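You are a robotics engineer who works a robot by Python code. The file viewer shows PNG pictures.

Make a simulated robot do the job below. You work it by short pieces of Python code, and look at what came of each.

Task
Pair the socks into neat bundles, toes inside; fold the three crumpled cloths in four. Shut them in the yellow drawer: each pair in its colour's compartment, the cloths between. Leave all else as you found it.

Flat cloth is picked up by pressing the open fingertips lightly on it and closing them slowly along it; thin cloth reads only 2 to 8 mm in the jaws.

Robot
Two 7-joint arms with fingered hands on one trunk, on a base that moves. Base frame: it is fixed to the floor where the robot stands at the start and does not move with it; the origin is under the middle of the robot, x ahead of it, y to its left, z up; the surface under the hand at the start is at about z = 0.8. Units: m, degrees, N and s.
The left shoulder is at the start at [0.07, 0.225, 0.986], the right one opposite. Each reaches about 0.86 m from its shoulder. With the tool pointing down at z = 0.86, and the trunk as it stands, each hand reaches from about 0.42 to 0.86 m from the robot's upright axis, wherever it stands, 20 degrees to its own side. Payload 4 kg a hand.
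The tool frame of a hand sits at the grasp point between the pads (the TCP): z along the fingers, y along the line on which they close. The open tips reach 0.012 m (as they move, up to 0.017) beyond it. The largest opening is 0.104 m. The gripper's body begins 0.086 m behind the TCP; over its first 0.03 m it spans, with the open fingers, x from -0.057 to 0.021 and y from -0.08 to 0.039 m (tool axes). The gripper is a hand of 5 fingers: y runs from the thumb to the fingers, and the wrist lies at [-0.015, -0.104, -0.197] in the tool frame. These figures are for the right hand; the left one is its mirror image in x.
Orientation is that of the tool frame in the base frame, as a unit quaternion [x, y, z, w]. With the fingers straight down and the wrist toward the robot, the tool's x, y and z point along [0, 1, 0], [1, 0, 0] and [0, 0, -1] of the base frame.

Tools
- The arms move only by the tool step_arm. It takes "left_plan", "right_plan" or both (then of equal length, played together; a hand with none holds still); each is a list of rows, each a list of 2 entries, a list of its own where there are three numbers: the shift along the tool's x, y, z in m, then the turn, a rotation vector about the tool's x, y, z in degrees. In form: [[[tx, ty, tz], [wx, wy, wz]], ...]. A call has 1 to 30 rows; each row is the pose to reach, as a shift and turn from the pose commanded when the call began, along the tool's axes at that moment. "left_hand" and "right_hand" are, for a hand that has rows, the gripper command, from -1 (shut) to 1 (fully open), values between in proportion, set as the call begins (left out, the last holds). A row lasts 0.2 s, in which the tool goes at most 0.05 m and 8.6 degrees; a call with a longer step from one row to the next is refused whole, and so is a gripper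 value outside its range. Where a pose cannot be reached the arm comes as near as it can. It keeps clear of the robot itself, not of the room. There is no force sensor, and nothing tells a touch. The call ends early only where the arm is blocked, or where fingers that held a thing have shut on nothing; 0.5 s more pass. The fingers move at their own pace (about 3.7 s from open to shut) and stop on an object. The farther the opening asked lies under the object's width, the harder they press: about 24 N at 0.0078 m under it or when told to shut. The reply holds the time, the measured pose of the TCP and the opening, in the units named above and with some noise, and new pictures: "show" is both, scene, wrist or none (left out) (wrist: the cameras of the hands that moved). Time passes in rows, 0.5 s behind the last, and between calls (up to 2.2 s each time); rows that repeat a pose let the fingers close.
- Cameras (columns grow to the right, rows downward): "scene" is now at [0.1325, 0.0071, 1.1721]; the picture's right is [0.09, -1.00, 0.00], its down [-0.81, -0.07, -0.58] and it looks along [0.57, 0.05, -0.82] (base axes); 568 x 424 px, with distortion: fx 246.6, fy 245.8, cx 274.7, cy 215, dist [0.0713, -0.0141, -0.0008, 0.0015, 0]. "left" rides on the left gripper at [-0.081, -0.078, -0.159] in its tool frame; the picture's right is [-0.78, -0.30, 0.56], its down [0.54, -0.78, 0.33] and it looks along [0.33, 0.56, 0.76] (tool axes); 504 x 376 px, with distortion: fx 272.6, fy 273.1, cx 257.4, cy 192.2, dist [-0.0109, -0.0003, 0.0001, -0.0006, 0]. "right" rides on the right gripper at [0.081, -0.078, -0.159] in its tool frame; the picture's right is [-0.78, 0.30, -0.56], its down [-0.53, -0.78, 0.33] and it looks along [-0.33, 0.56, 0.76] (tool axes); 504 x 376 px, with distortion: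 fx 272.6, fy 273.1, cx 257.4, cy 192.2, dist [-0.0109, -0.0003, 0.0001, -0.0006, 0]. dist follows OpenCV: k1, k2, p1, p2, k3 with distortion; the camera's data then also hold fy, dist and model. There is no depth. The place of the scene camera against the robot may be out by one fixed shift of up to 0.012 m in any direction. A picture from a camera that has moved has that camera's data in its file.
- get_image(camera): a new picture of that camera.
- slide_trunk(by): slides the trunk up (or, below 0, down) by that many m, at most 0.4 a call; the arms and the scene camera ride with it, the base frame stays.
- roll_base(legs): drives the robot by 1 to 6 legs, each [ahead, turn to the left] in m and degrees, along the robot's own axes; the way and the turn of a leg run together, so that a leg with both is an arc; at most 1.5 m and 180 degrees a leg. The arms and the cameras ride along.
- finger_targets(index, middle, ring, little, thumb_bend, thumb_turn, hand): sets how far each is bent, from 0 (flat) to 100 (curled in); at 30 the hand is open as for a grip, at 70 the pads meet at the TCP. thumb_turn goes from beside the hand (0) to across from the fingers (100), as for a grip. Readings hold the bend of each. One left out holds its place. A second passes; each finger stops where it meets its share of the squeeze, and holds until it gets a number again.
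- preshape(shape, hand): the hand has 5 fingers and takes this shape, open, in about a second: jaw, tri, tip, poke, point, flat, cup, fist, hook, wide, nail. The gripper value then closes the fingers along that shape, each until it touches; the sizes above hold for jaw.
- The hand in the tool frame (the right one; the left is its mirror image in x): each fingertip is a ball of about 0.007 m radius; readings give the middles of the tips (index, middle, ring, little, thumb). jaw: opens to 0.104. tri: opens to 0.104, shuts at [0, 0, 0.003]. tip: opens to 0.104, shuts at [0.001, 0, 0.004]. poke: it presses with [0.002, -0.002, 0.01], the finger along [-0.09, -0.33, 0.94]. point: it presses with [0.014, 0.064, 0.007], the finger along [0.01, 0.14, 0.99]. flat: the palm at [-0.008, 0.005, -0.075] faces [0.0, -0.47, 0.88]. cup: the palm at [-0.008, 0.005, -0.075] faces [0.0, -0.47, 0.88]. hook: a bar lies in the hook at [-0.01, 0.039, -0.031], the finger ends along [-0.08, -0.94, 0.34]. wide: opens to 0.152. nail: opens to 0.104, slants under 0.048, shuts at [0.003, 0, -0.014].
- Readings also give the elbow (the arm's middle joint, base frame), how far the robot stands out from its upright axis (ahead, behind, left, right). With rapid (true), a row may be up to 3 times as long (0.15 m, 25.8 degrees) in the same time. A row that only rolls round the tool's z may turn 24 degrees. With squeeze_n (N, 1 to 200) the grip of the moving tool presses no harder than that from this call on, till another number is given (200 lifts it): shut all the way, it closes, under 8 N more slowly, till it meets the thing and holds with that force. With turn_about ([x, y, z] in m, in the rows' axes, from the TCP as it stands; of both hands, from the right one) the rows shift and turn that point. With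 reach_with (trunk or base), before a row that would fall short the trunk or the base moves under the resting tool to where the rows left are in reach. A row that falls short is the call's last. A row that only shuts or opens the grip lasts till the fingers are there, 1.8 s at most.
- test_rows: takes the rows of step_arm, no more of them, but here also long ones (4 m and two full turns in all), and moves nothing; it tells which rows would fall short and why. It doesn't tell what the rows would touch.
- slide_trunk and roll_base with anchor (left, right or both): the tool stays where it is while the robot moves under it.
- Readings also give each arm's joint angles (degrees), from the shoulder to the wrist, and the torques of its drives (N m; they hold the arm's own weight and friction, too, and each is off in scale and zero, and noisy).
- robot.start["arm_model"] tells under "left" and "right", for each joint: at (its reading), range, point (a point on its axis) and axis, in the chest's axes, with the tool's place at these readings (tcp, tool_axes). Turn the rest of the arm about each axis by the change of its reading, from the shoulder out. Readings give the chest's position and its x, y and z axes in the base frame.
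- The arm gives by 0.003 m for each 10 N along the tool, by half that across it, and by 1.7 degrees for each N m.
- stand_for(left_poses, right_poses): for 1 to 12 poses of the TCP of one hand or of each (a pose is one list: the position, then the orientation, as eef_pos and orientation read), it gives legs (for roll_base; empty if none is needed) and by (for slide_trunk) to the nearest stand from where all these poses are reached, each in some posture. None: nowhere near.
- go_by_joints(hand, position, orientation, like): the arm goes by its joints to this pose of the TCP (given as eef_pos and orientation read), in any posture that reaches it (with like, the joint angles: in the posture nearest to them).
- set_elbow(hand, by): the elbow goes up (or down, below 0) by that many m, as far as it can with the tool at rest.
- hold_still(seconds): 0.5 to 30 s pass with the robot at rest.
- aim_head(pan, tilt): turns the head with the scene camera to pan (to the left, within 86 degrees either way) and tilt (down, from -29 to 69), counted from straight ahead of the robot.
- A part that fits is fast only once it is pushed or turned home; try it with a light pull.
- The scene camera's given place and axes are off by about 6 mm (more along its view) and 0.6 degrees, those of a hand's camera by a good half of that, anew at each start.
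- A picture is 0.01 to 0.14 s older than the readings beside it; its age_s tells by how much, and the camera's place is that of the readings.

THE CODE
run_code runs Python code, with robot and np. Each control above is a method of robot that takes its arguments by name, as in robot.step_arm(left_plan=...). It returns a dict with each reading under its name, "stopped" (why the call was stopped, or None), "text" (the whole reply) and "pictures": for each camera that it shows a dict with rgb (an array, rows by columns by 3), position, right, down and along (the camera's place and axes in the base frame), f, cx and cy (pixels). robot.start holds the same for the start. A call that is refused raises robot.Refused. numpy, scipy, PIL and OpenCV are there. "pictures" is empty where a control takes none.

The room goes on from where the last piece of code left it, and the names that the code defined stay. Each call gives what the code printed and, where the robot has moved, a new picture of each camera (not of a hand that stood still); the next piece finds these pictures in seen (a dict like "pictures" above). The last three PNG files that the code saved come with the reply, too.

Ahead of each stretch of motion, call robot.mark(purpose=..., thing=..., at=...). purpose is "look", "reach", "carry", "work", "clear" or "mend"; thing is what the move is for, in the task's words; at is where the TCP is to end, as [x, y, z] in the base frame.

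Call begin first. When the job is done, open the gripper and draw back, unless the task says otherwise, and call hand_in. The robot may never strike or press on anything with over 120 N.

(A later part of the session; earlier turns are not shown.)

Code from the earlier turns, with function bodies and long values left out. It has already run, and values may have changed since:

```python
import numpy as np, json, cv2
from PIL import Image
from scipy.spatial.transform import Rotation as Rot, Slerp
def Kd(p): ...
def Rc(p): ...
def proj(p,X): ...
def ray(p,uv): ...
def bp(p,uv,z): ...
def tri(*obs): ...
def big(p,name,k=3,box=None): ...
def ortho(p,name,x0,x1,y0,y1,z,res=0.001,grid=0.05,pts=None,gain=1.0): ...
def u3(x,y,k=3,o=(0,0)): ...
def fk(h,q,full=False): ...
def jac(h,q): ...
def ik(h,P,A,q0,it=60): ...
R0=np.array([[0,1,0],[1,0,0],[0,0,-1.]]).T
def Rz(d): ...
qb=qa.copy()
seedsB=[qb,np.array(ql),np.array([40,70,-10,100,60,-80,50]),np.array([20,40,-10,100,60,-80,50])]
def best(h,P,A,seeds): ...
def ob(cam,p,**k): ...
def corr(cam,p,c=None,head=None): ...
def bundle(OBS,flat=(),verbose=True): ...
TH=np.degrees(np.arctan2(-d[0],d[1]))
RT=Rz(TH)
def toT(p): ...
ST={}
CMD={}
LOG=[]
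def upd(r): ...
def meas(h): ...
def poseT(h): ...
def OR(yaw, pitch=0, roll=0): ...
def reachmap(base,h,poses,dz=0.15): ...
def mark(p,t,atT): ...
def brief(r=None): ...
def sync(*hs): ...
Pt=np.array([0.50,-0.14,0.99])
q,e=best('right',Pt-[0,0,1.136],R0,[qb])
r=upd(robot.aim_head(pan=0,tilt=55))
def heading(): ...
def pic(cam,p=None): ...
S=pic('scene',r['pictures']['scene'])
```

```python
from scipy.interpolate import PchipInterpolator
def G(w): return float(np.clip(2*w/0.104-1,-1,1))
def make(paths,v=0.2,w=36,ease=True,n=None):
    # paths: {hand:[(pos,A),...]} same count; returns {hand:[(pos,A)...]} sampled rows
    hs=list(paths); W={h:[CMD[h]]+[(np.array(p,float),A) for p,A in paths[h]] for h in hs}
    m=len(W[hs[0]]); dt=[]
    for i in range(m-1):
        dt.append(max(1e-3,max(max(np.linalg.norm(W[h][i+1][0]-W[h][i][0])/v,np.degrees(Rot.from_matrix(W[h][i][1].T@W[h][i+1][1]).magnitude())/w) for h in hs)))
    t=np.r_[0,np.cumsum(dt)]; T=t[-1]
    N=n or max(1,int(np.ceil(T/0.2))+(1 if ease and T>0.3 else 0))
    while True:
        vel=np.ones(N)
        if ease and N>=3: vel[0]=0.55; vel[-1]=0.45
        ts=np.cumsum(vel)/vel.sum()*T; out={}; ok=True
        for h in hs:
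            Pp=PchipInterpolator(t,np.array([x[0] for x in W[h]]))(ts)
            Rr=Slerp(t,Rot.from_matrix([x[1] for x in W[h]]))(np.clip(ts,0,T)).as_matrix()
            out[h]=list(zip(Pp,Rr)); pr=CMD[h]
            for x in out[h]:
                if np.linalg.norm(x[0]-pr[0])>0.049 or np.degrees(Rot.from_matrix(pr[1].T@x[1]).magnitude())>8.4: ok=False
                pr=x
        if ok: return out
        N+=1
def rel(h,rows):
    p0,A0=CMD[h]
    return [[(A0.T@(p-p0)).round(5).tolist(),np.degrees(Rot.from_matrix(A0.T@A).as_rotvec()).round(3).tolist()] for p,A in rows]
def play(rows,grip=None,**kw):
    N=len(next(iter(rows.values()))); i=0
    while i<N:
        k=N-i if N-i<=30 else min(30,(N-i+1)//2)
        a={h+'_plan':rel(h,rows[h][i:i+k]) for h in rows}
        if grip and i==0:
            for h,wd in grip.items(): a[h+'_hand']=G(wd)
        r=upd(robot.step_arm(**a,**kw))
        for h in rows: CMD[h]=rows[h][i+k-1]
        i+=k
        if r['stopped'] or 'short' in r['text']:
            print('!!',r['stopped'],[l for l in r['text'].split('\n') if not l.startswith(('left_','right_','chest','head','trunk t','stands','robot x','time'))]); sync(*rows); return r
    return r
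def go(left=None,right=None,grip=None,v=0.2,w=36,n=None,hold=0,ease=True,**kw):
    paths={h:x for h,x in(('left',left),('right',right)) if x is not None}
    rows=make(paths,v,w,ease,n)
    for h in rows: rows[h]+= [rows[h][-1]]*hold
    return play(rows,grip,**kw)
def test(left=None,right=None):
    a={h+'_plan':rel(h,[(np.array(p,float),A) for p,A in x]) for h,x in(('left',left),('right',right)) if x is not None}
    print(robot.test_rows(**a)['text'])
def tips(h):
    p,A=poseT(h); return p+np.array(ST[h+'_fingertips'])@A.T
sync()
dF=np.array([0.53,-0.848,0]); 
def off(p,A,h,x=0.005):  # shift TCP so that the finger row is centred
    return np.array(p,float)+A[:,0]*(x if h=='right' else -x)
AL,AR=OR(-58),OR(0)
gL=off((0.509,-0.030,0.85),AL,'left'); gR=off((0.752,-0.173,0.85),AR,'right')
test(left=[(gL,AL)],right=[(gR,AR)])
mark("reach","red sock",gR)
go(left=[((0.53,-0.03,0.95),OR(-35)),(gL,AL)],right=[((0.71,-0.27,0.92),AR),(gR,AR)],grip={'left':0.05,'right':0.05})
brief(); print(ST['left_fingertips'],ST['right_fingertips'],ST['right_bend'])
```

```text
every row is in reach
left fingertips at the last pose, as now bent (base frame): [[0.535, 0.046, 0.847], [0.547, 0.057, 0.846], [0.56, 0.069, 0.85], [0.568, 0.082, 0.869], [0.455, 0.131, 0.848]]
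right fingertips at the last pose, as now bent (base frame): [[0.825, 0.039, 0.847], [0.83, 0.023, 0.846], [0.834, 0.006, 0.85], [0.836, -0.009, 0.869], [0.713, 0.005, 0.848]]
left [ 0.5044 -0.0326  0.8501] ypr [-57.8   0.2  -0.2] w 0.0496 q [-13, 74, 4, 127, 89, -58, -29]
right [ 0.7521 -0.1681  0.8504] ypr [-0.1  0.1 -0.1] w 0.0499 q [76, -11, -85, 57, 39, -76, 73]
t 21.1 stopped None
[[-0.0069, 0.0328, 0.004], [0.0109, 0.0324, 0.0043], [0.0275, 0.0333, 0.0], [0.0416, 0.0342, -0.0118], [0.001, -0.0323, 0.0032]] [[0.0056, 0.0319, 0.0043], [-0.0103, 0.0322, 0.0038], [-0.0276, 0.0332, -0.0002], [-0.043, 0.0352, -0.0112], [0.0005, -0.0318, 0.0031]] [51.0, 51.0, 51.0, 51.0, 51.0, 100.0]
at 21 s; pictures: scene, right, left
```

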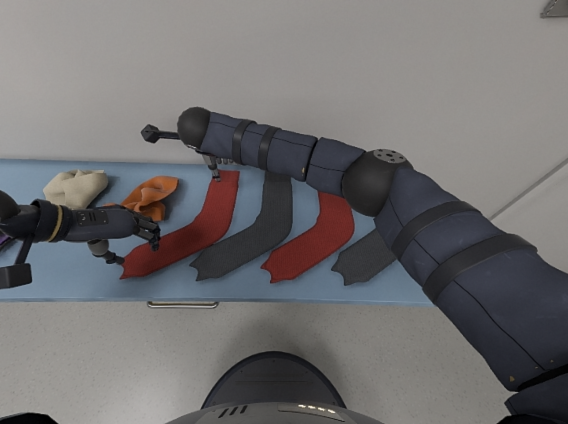

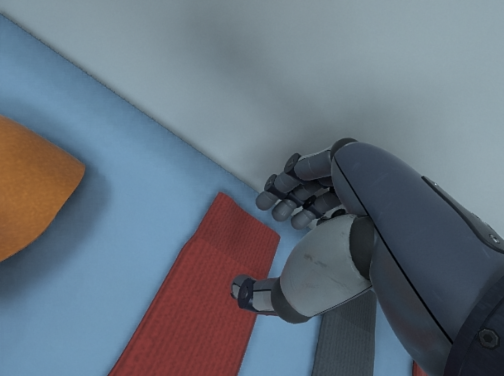

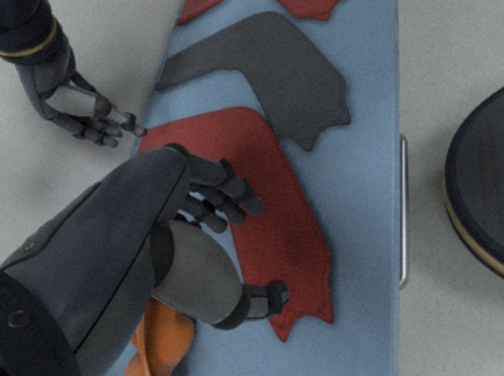

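```python
def at(p,z): return np.array([p[0],p[1],z])
def dev():
    for h in('left','right'):
        p,A=poseT(h); print(h,'dev mm',((p-CMD[h][0])*1000).round(1),'deg',np.degrees(Rot.from_matrix(A@CMD[h][1].T).as_rotvec()).round(2),'w',ST[h+'_gripper_width'],'tau',ST[h+'_joint torques'],'bend',ST[h+'_bend'])
dev()
mark("reach","red sock",at(gR,0.8155))
go(left=[(at(gL,0.8155),AL)],right=[(at(gR,0.8155),AR)],v=0.06)
dev(); print(tips('left').round(4),tips('right').round(4))
big(pic('left'),'l.png',2.5); big(pic('right'),'r.png',2.5)
```

```text
left dev mm [-0.4  0.1  0.1] deg [-0.24  0.08  0.16] w 0.0496 tau [3.37, 8.47, 6.43, 2.57, 0.17, 0.35, 0.27] bend [51.0, 51.0, 50.0, 51.0, 51.0, 100.0]
right dev mm [ 0.1 -0.1  0.4] deg [-0.09 -0.07 -0.1 ] w 0.0499 tau [17.26, -1.69, 4.42, 1.31, -0.82, 0.15, 0.1] bend [51.0, 51.0, 51.0, 51.0, 51.0, 100.0]
left dev mm [-0.3 -0.  -0.4] deg [-0.24  0.08  0.16] w 0.0499 tau [3.05, 8.37, 6.18, 3.07, 0.11, 0.47, 0.23] bend [51.0, 51.0, 50.0, 51.0, 51.0, 100.0]
right dev mm [-0.   0.3 -0. ] deg [-0.02 -0.16 -0.1 ] w 0.0499 tau [17.74, -2.42, 4.23, 1.46, -0.72, 0.18, 0.07] bend [51.0, 51.0, 51.0, 51.0, 51.0, 100.0]
[[ 0.5161 -0.0641  0.8112]
 [ 0.5309 -0.0543  0.8109]
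 [ 0.5455 -0.0462  0.8151]
 [ 0.5579 -0.0394  0.8269]
 [ 0.4881 -0.0048  0.8118]] [[ 0.7839 -0.1621  0.8113]
 [ 0.7842 -0.178   0.8118]
 [ 0.7851 -0.1953  0.8158]
 [ 0.7871 -0.2107  0.8268]
 [ 0.7202 -0.1671  0.8123]]
at 22 s; pictures: scene, right, left, l.png, r.png
```

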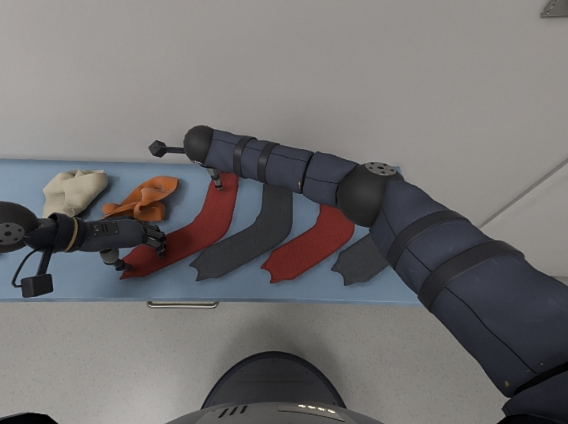

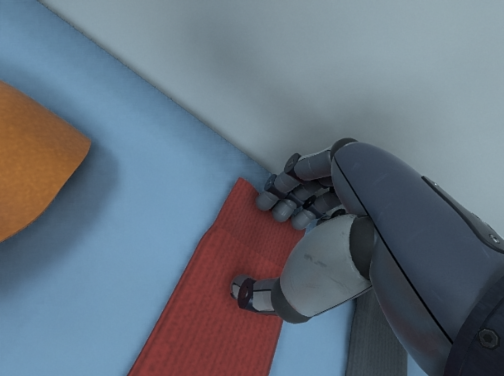

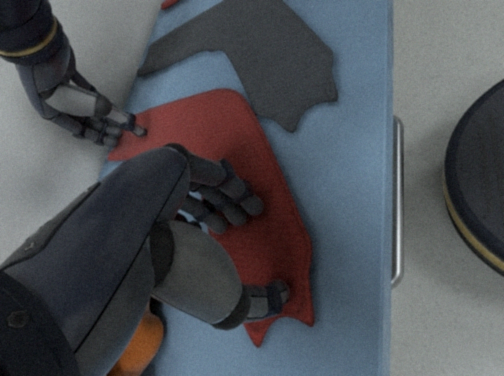

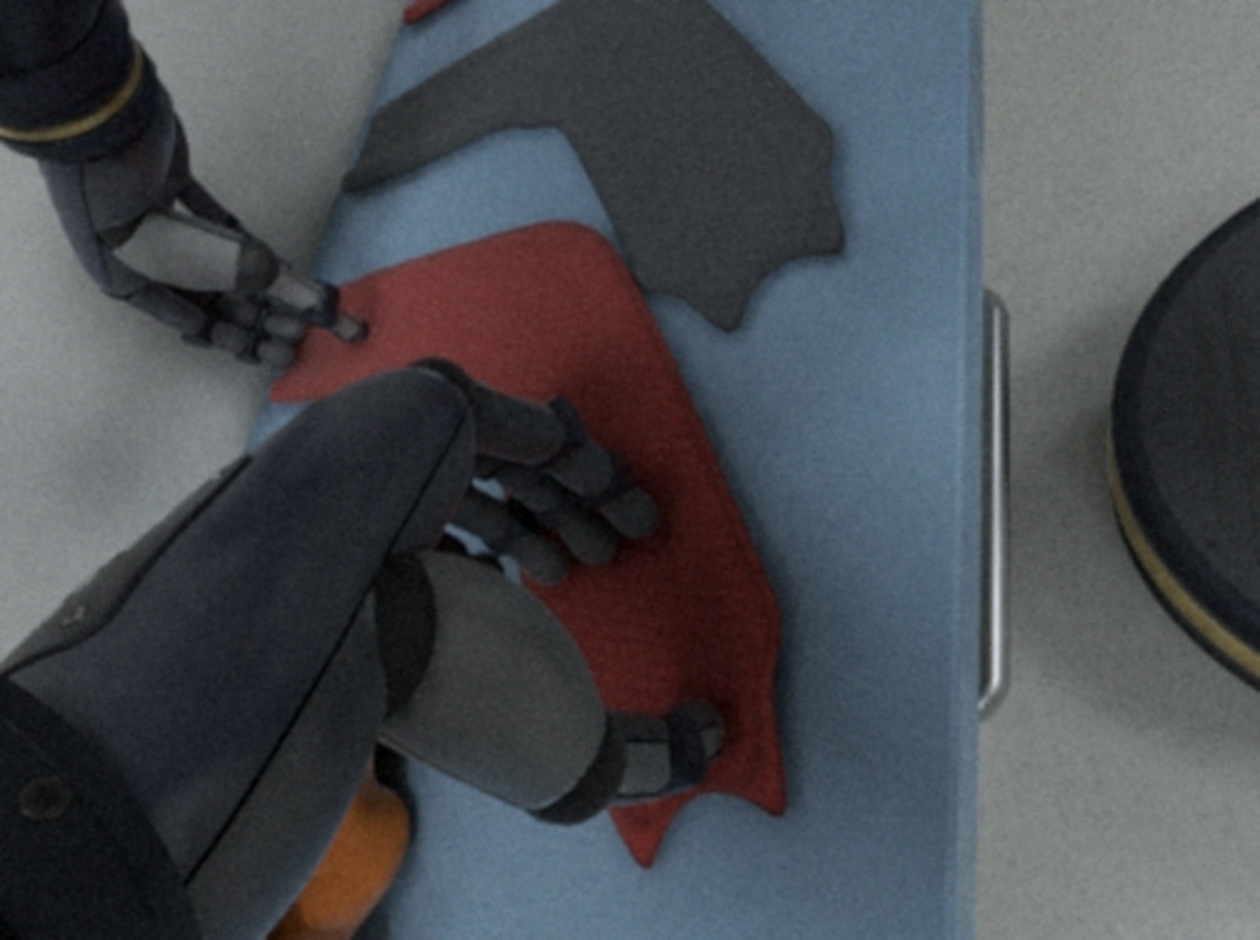

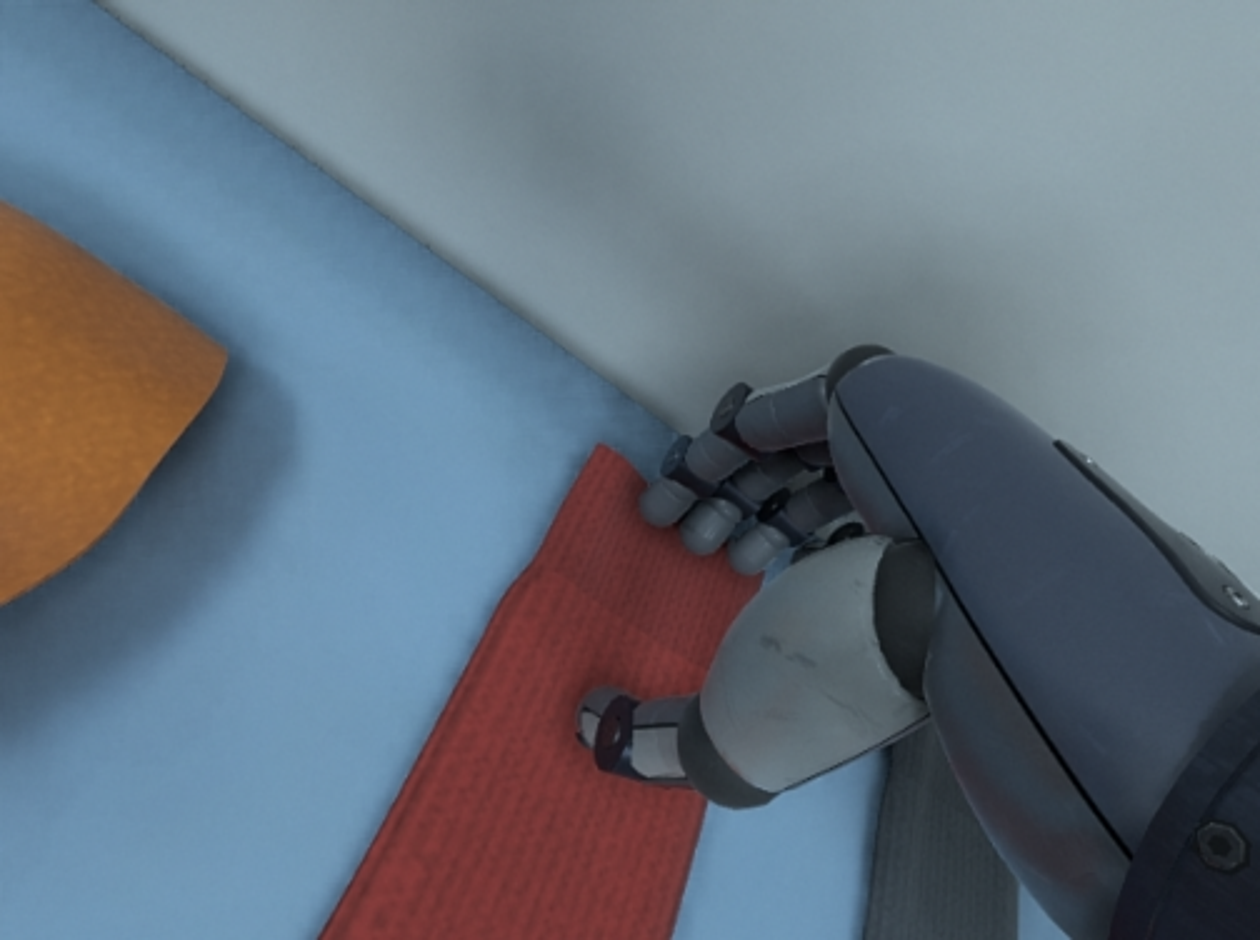

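```python
def force(h,ref):
    J=jac(h,ST[h+'_joint angles'])[:3]; dt=np.array(ST[h+'_joint torques'])-np.array(ref[h+'_joint torques'])
    W=np.array([1,1,1,1.5,4,4,4]); 
    fz=-(np.sum(W**2*J[2]*dt)/np.sum(W**2*J[2]**2)); return round(fz,1)
ref=dict(ST)
go(left=[(at(gL,0.813),AL)],right=[(at(gR,0.813),AR)],v=0.06)
dev(); print([force(h,ref) for h in('left','right')])
```

```text
left dev mm [-0.2 -0.1  0.9] deg [-0.23 -0.04  0.16] w 0.0499 tau [2.65, 7.74, 5.7, 2.43, 0.09, 0.32, 0.17] bend [51.0, 51.0, 50.0, 51.0, 51.0, 100.0]
right dev mm [ 0.1 -0.1  0.5] deg [-0.02 -0.16 -0.1 ] w 0.0499 tau [16.75, -3.13, 4.18, 1.02, -0.7, 0.27, 0.02] bend [51.0, 51.0, 51.0, 51.0, 51.0, 100.0]
[np.float64(1.8), np.float64(1.0)]
at 23 s; pictures: scene
```

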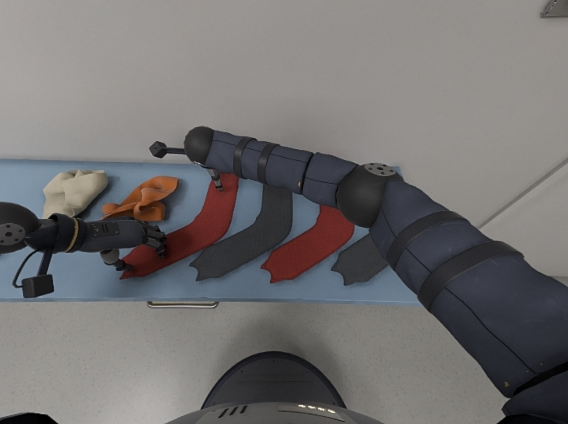

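```python
go(left=[(at(gL,0.8122),AL)],right=[(at(gR,0.8122),AR)],n=1,hold=8,grip={'left':0,'right':0},squeeze_n=12)
dev(); print([force(h,ref) for h in('left','right')])
big(pic('left'),'l.png',2.5); big(pic('right'),'r.png',2.5)
```

```text
left dev mm [-0.2 -0.6  2.1] deg [-0.21 -0.15  0.16] w 0.0 tau [2.27, 8.02, 4.82, 1.91, -0.16, -0.06, 0.14] bend [69.0, 71.0, 72.0, 72.0, 70.0, 100.0]
right dev mm [-0.5  0.2  2.2] deg [ 0.14 -0.18 -0.1 ] w 0.0 tau [15.56, -1.37, 3.45, 0.24, -0.58, -0.02, -0.02] bend [69.0, 71.0, 72.0, 72.0, 69.0, 100.0]
[np.float64(5.0), np.float64(3.8)]
at 27 s; pictures: scene, right, left, l.png, r.png
```

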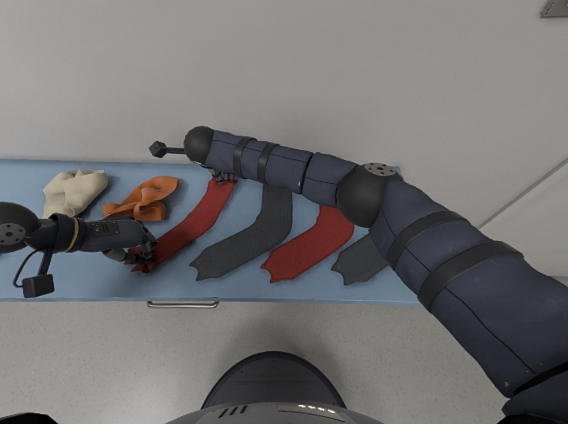

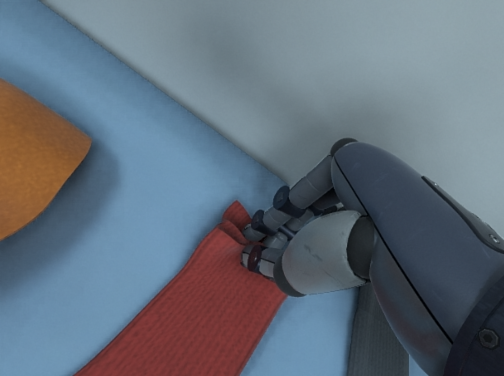

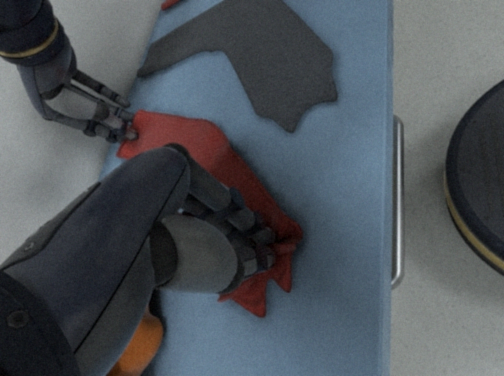

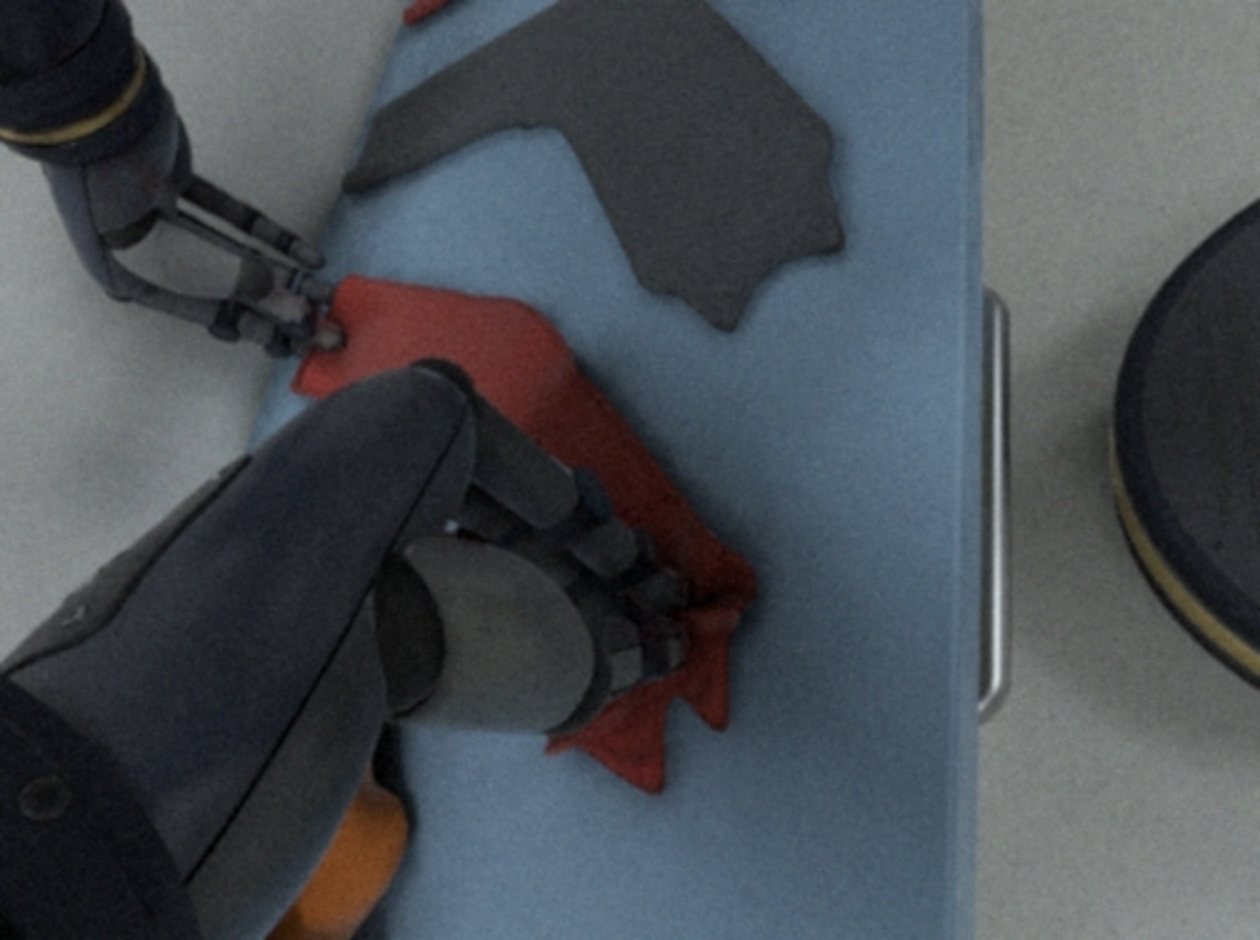

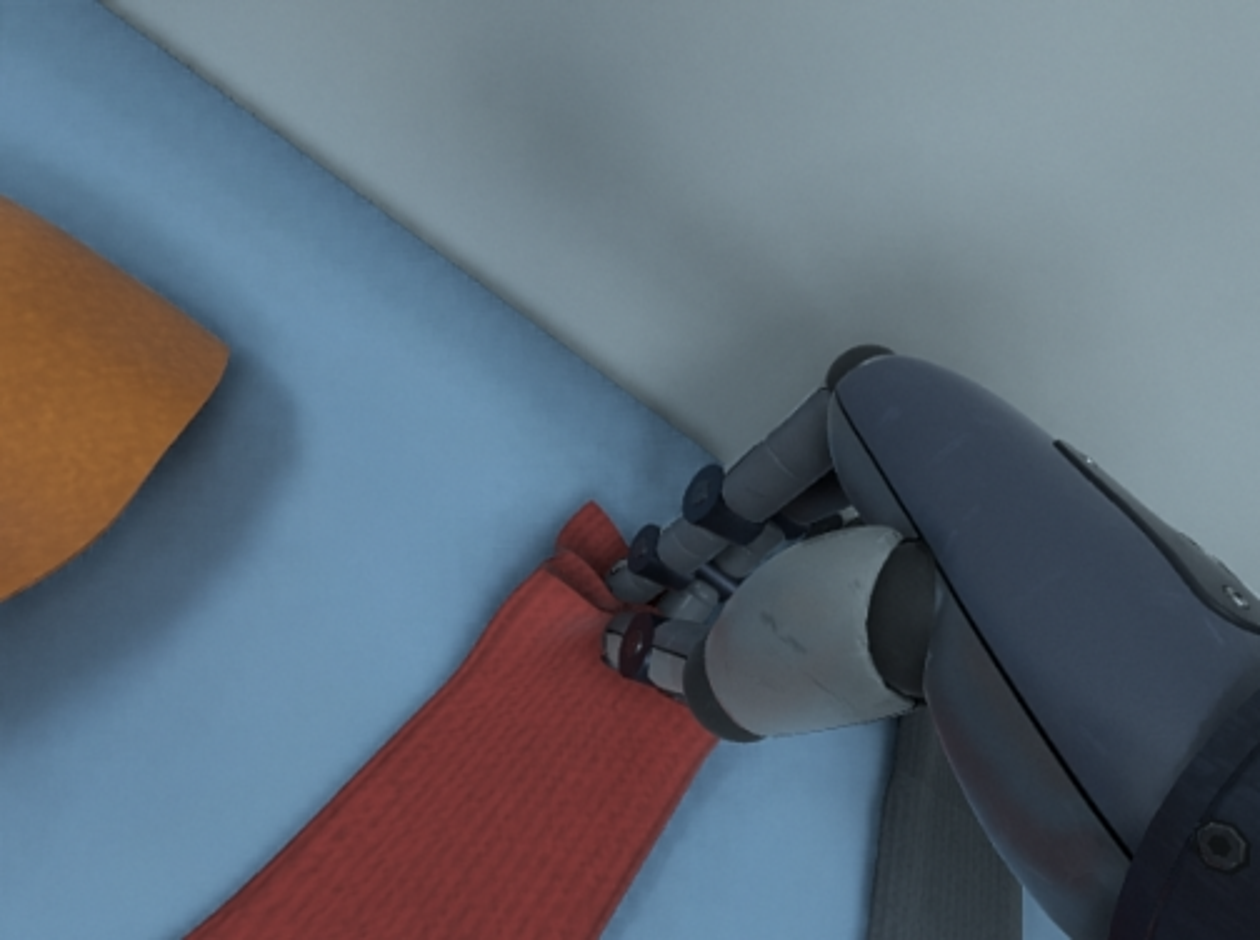

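```python
hL=gL+0.025*dF; hR=gR-[0.025,0,0]
mark("carry","red sock",at(hR,0.95)+[0,-0.06,0])
go(left=[(at(gL+0.015*dF,0.845),AL),(at(hL,0.95)+[0,-0.06,0],AL)],right=[(at(gR-[0.015,0,0],0.845),AR),(at(hR,0.95)+[0,-0.06,0],AR)],v=0.12)
dev()
big(pic('left'),'l.png',2.5); big(pic('right'),'r.png',2.5); big(pic('scene'),'s.png',4,(60,80,420,320))
```

```text
left dev mm [-0.3 -0.2 -0. ] deg [-0.11 -0.02 -0.35] w 0.0 tau [5.45, 6.07, 5.77, 1.0, 0.03, 0.6, 0.16] bend [70.0, 71.0, 72.0, 72.0, 70.0, 100.0]
right dev mm [ 0.2 -0.1  0.6] deg [-0.02 -0.16 -0.1 ] w 0.0 tau [17.89, -0.34, 5.96, -0.64, -0.64, 0.13, -0.01] bend [68.0, 71.0, 72.0, 72.0, 70.0, 100.0]
at 30 s; pictures: scene, right, left, l.png, r.png, s.png
```

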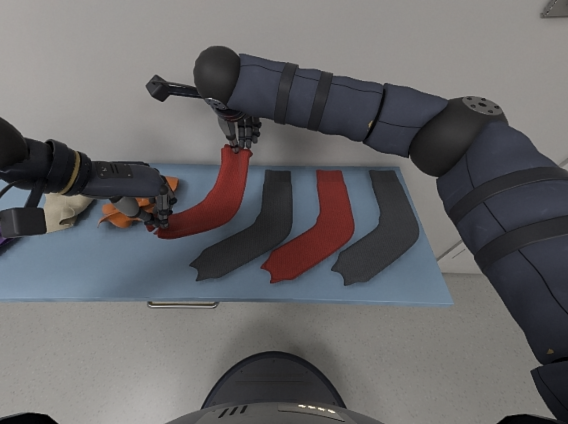

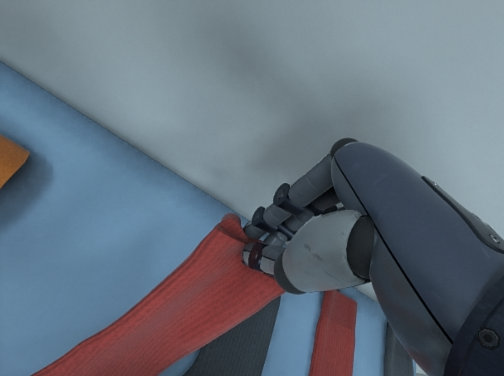

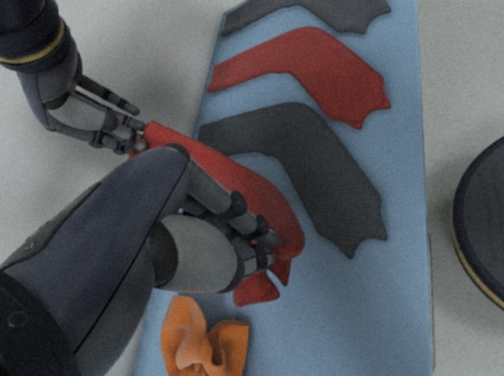

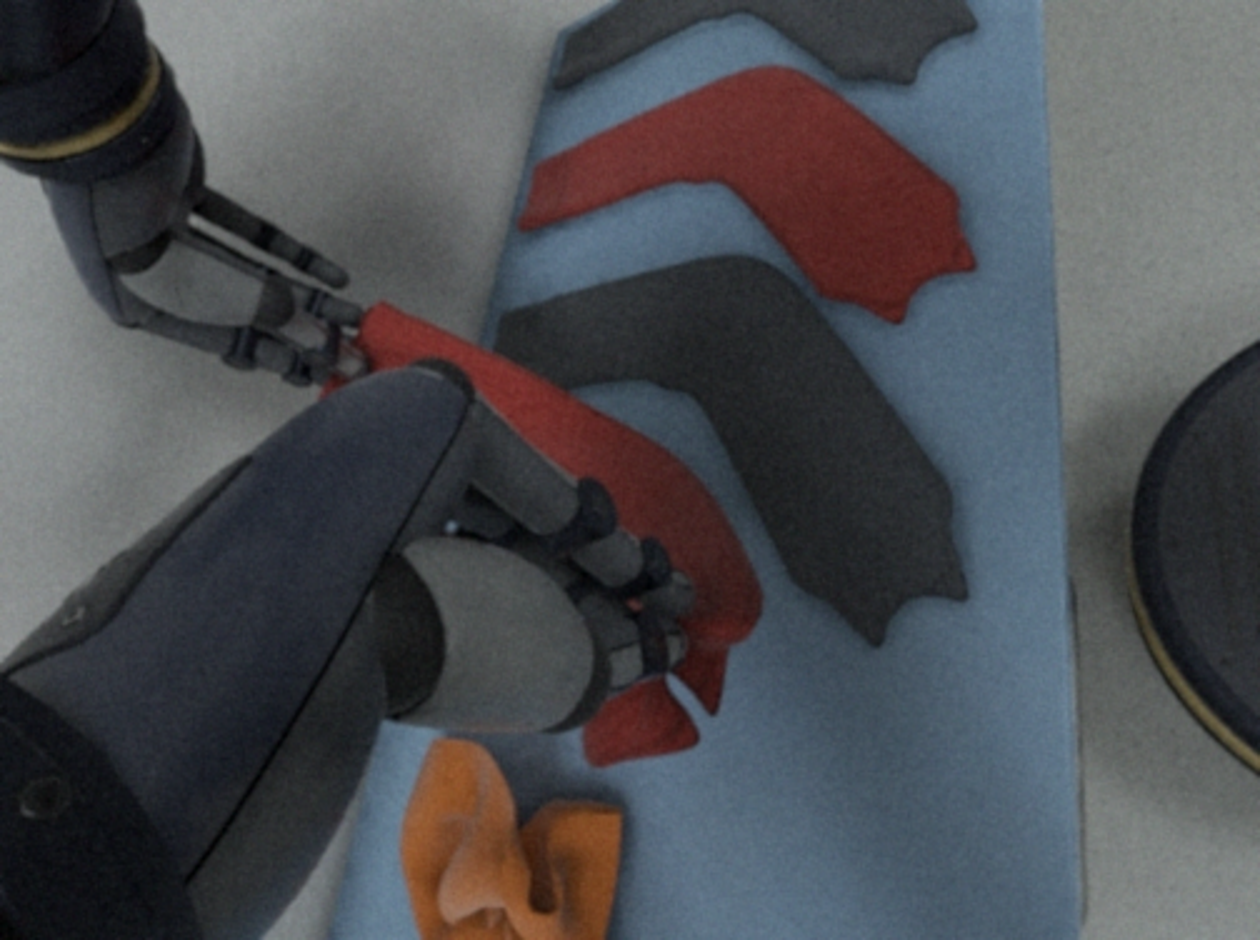

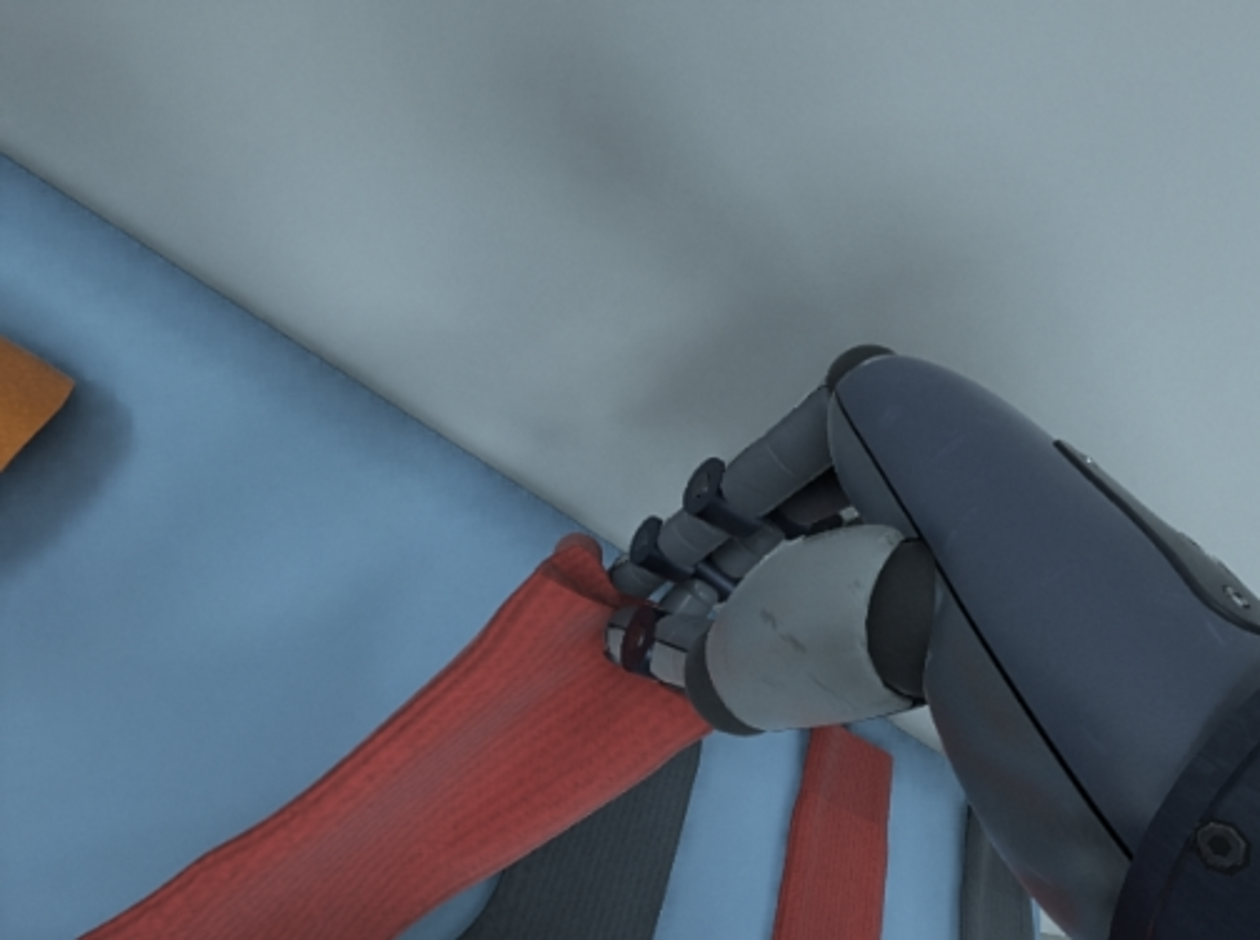

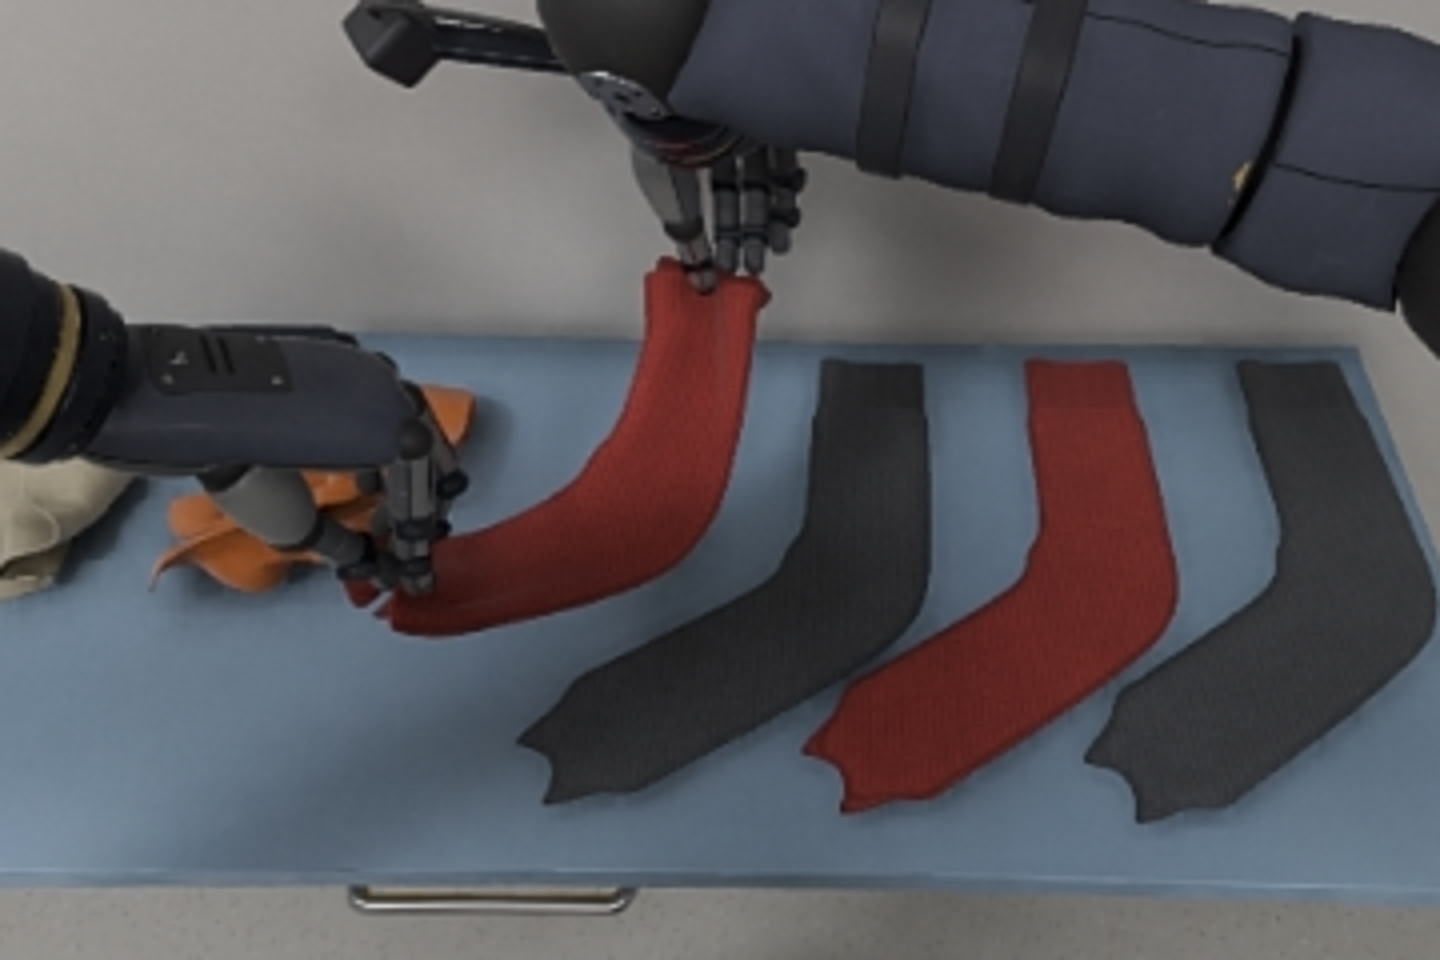

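```python
def rigid(a,b):
    a=np.array(a)[:,:2];b=np.array(b)[:,:2]; ca,cb=a.mean(0),b.mean(0); H=(a-ca).T@(b-cb); th=np.degrees(np.arctan2(H[0,1]-H[1,0],H[0,0]+H[1,1]))
    return th,(lambda p:np.r_[Rz(th)[:2,:2]@(np.array(p)[:2]-ca)+cb,p[2]])
red1=[(0.800,-0.137),(0.794,-0.212),(0.499,0.030),(0.464,0.009)]
red2=[(0.804,-0.437),(0.801,-0.510),(0.492,-0.288),(0.458,-0.312)]
th,F=rigid(red1,red2); print(th,[F((*p,0)).round(3) for p in red1])
Sx=pic('scene'); Lx=pic('left')
pl,pr=poseT('left')[0],poseT('right')[0]
ch=(pr-pl); ch/=np.linalg.norm(ch); nrm=np.array([ch[1],-ch[0],0]); print(ch,nrm)
heel=np.array([0.58,-0.198-0.06,0.94]); d=(heel-pl)@nrm; c=pl+((heel-pl)@ch)*ch-[0,0,0.008]; print(d,c)
for a in(0,20,30,40,50,60,70,90):
    X=c+d*(np.cos(np.radians(a))*nrm-[0,0,np.sin(np.radians(a))]); print(a,((proj(Sx,X)[0]-[60,80])*4).round(),(proj(Lx,X)[0]*2.5).round())
```

```text
3.649031571237763 [array([ 0.803, -0.436,  0.   ]), array([ 0.802, -0.511,  0.   ]), array([ 0.492, -0.288,  0.   ]), array([ 0.458, -0.312,  0.   ])]
[ 0.87828561 -0.47812975  0.002515  ] [-0.47812975 -0.87828561  0.        ]
0.09668271920451248 [ 0.6262044  -0.17307202  0.94231071]
0 [740. 474.] [587. 250.]
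20 [736. 509.] [626. 305.]
30 [728. 521.] [637. 336.]
40 [716. 529.] [643. 368.]
50 [701. 533.] [643. 399.]
60 [683. 533.] [639. 431.]
70 [664. 529.] [631. 462.]
90 [621. 513.] [604. 521.]
at 30 s; pictures: none, as the robot has not moved
```

```python
tL,tR=F(hL),F(hR); AL2,AR2=OR(-58+th),OR(th); nn=Rz(th)@nrm*[1,1,0]
def way(t,A): return [(at(t,0.935)+0.035*nn,A),(at(t,0.895)+0.045*nn,A),(at(t,0.865)+0.022*nn,A),(at(t,0.838)+0.006*nn,A),(at(t,0.820),A)]
wl,wr=way(tL,AL2),way(tR,AR2)
test(left=wl,right=wr)
mark("carry","red sock",at(tR,0.82))
go(left=wl,right=wr,v=0.11)
dev()
def views(x0=0.40,x1=0.84,y0=-0.72,y1=-0.1,z=0.806,res=0.0008,cams=('scene','left','right'),name='o.png',gain=1.3,pts=None):
    global V
    V={c:pic(c) for c in cams}; ims=[]
    for c in cams:
        ortho(V[c],'_t.png',x0,x1,y0,y1,z,res,gain=gain,pts=pts); ims.append(np.array(Image.open('_t.png')))
    import os; os.remove('_t.png')
    while len(ims)>1 and len(ims)%2: ims.append(ims[0]*0)
    Image.fromarray(ims[0] if len(ims)==1 else np.vstack([np.hstack(ims[i:i+2]) for i in range(0,len(ims),2)])).save(name)
views()
```

```text
every row is in reach
left fingertips at the last pose, as now bent (base frame): [[0.587, -0.242, 0.816], [0.6, -0.228, 0.816], [0.606, -0.214, 0.819], [0.618, -0.203, 0.832], [0.585, -0.23, 0.816]]
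right fingertips at the last pose, as now bent (base frame): [[0.827, -0.273, 0.815], [0.83, -0.29, 0.816], [0.833, -0.306, 0.819], [0.839, -0.321, 0.832], [0.815, -0.282, 0.816]]
left dev mm [-1.5 -0.1 -0.4] deg [0.   0.   0.05] w 0.0 tau [8.57, 0.26, 5.5, 3.91, -0.27, 0.27, 0.21] bend [70.0, 71.0, 72.0, 72.0, 70.0, 100.0]
right dev mm [-0.4 -0.6  0.4] deg [ 0.01  0.16 -0.15] w 0.0 tau [14.62, 2.05, 5.93, 0.76, -0.64, 0.38, 0.01] bend [68.0, 71.0, 72.0, 72.0, 70.0, 100.0]
at 34 s; pictures: scene, right, left, o.png
```

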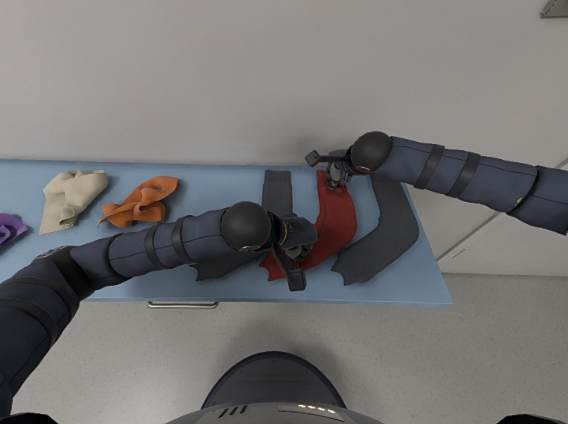

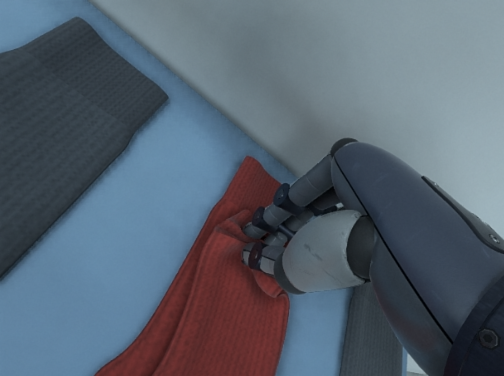

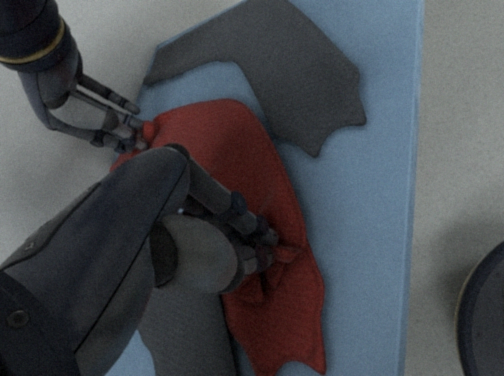

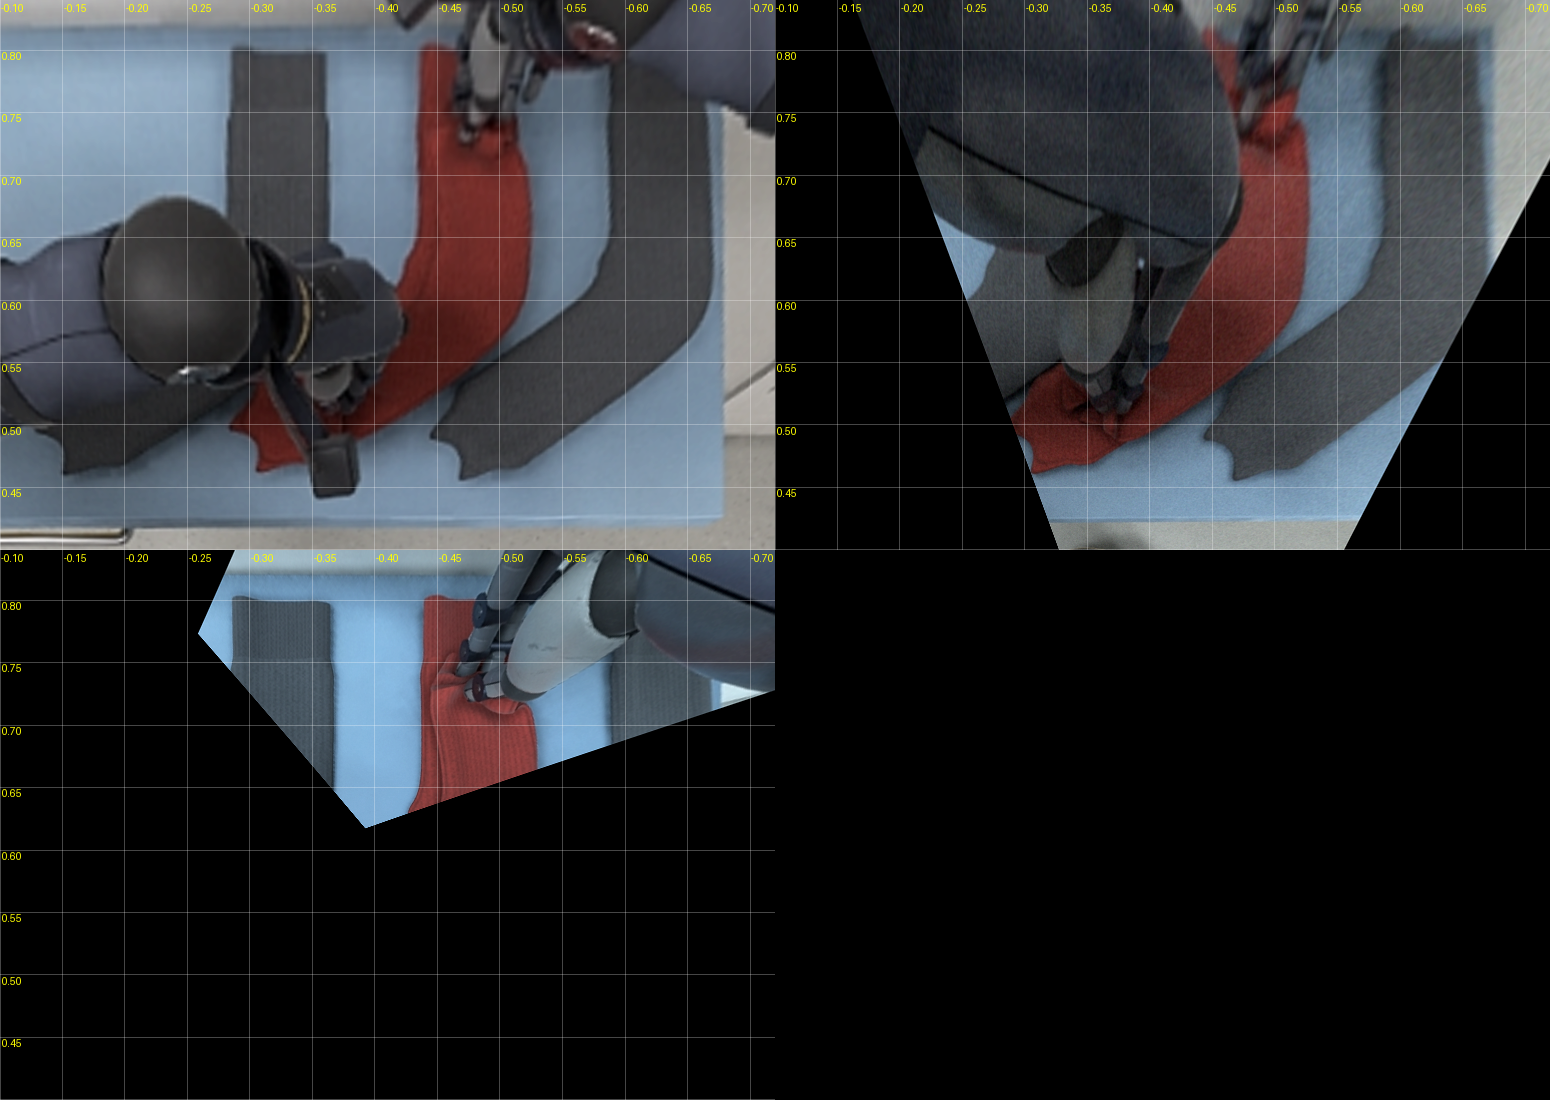

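```python
big(V['right'],'r.png',5,(150,130,380,376)); big(V['left'],'l.png',5,(170,150,380,376))
a=np.array(Image.open('l.png')).astype(float); Image.fromarray(np.clip(a*1.8,0,255).astype(np.uint8)).save('l.png')
```

```text
at 34 s; pictures: r.png, l.png
```

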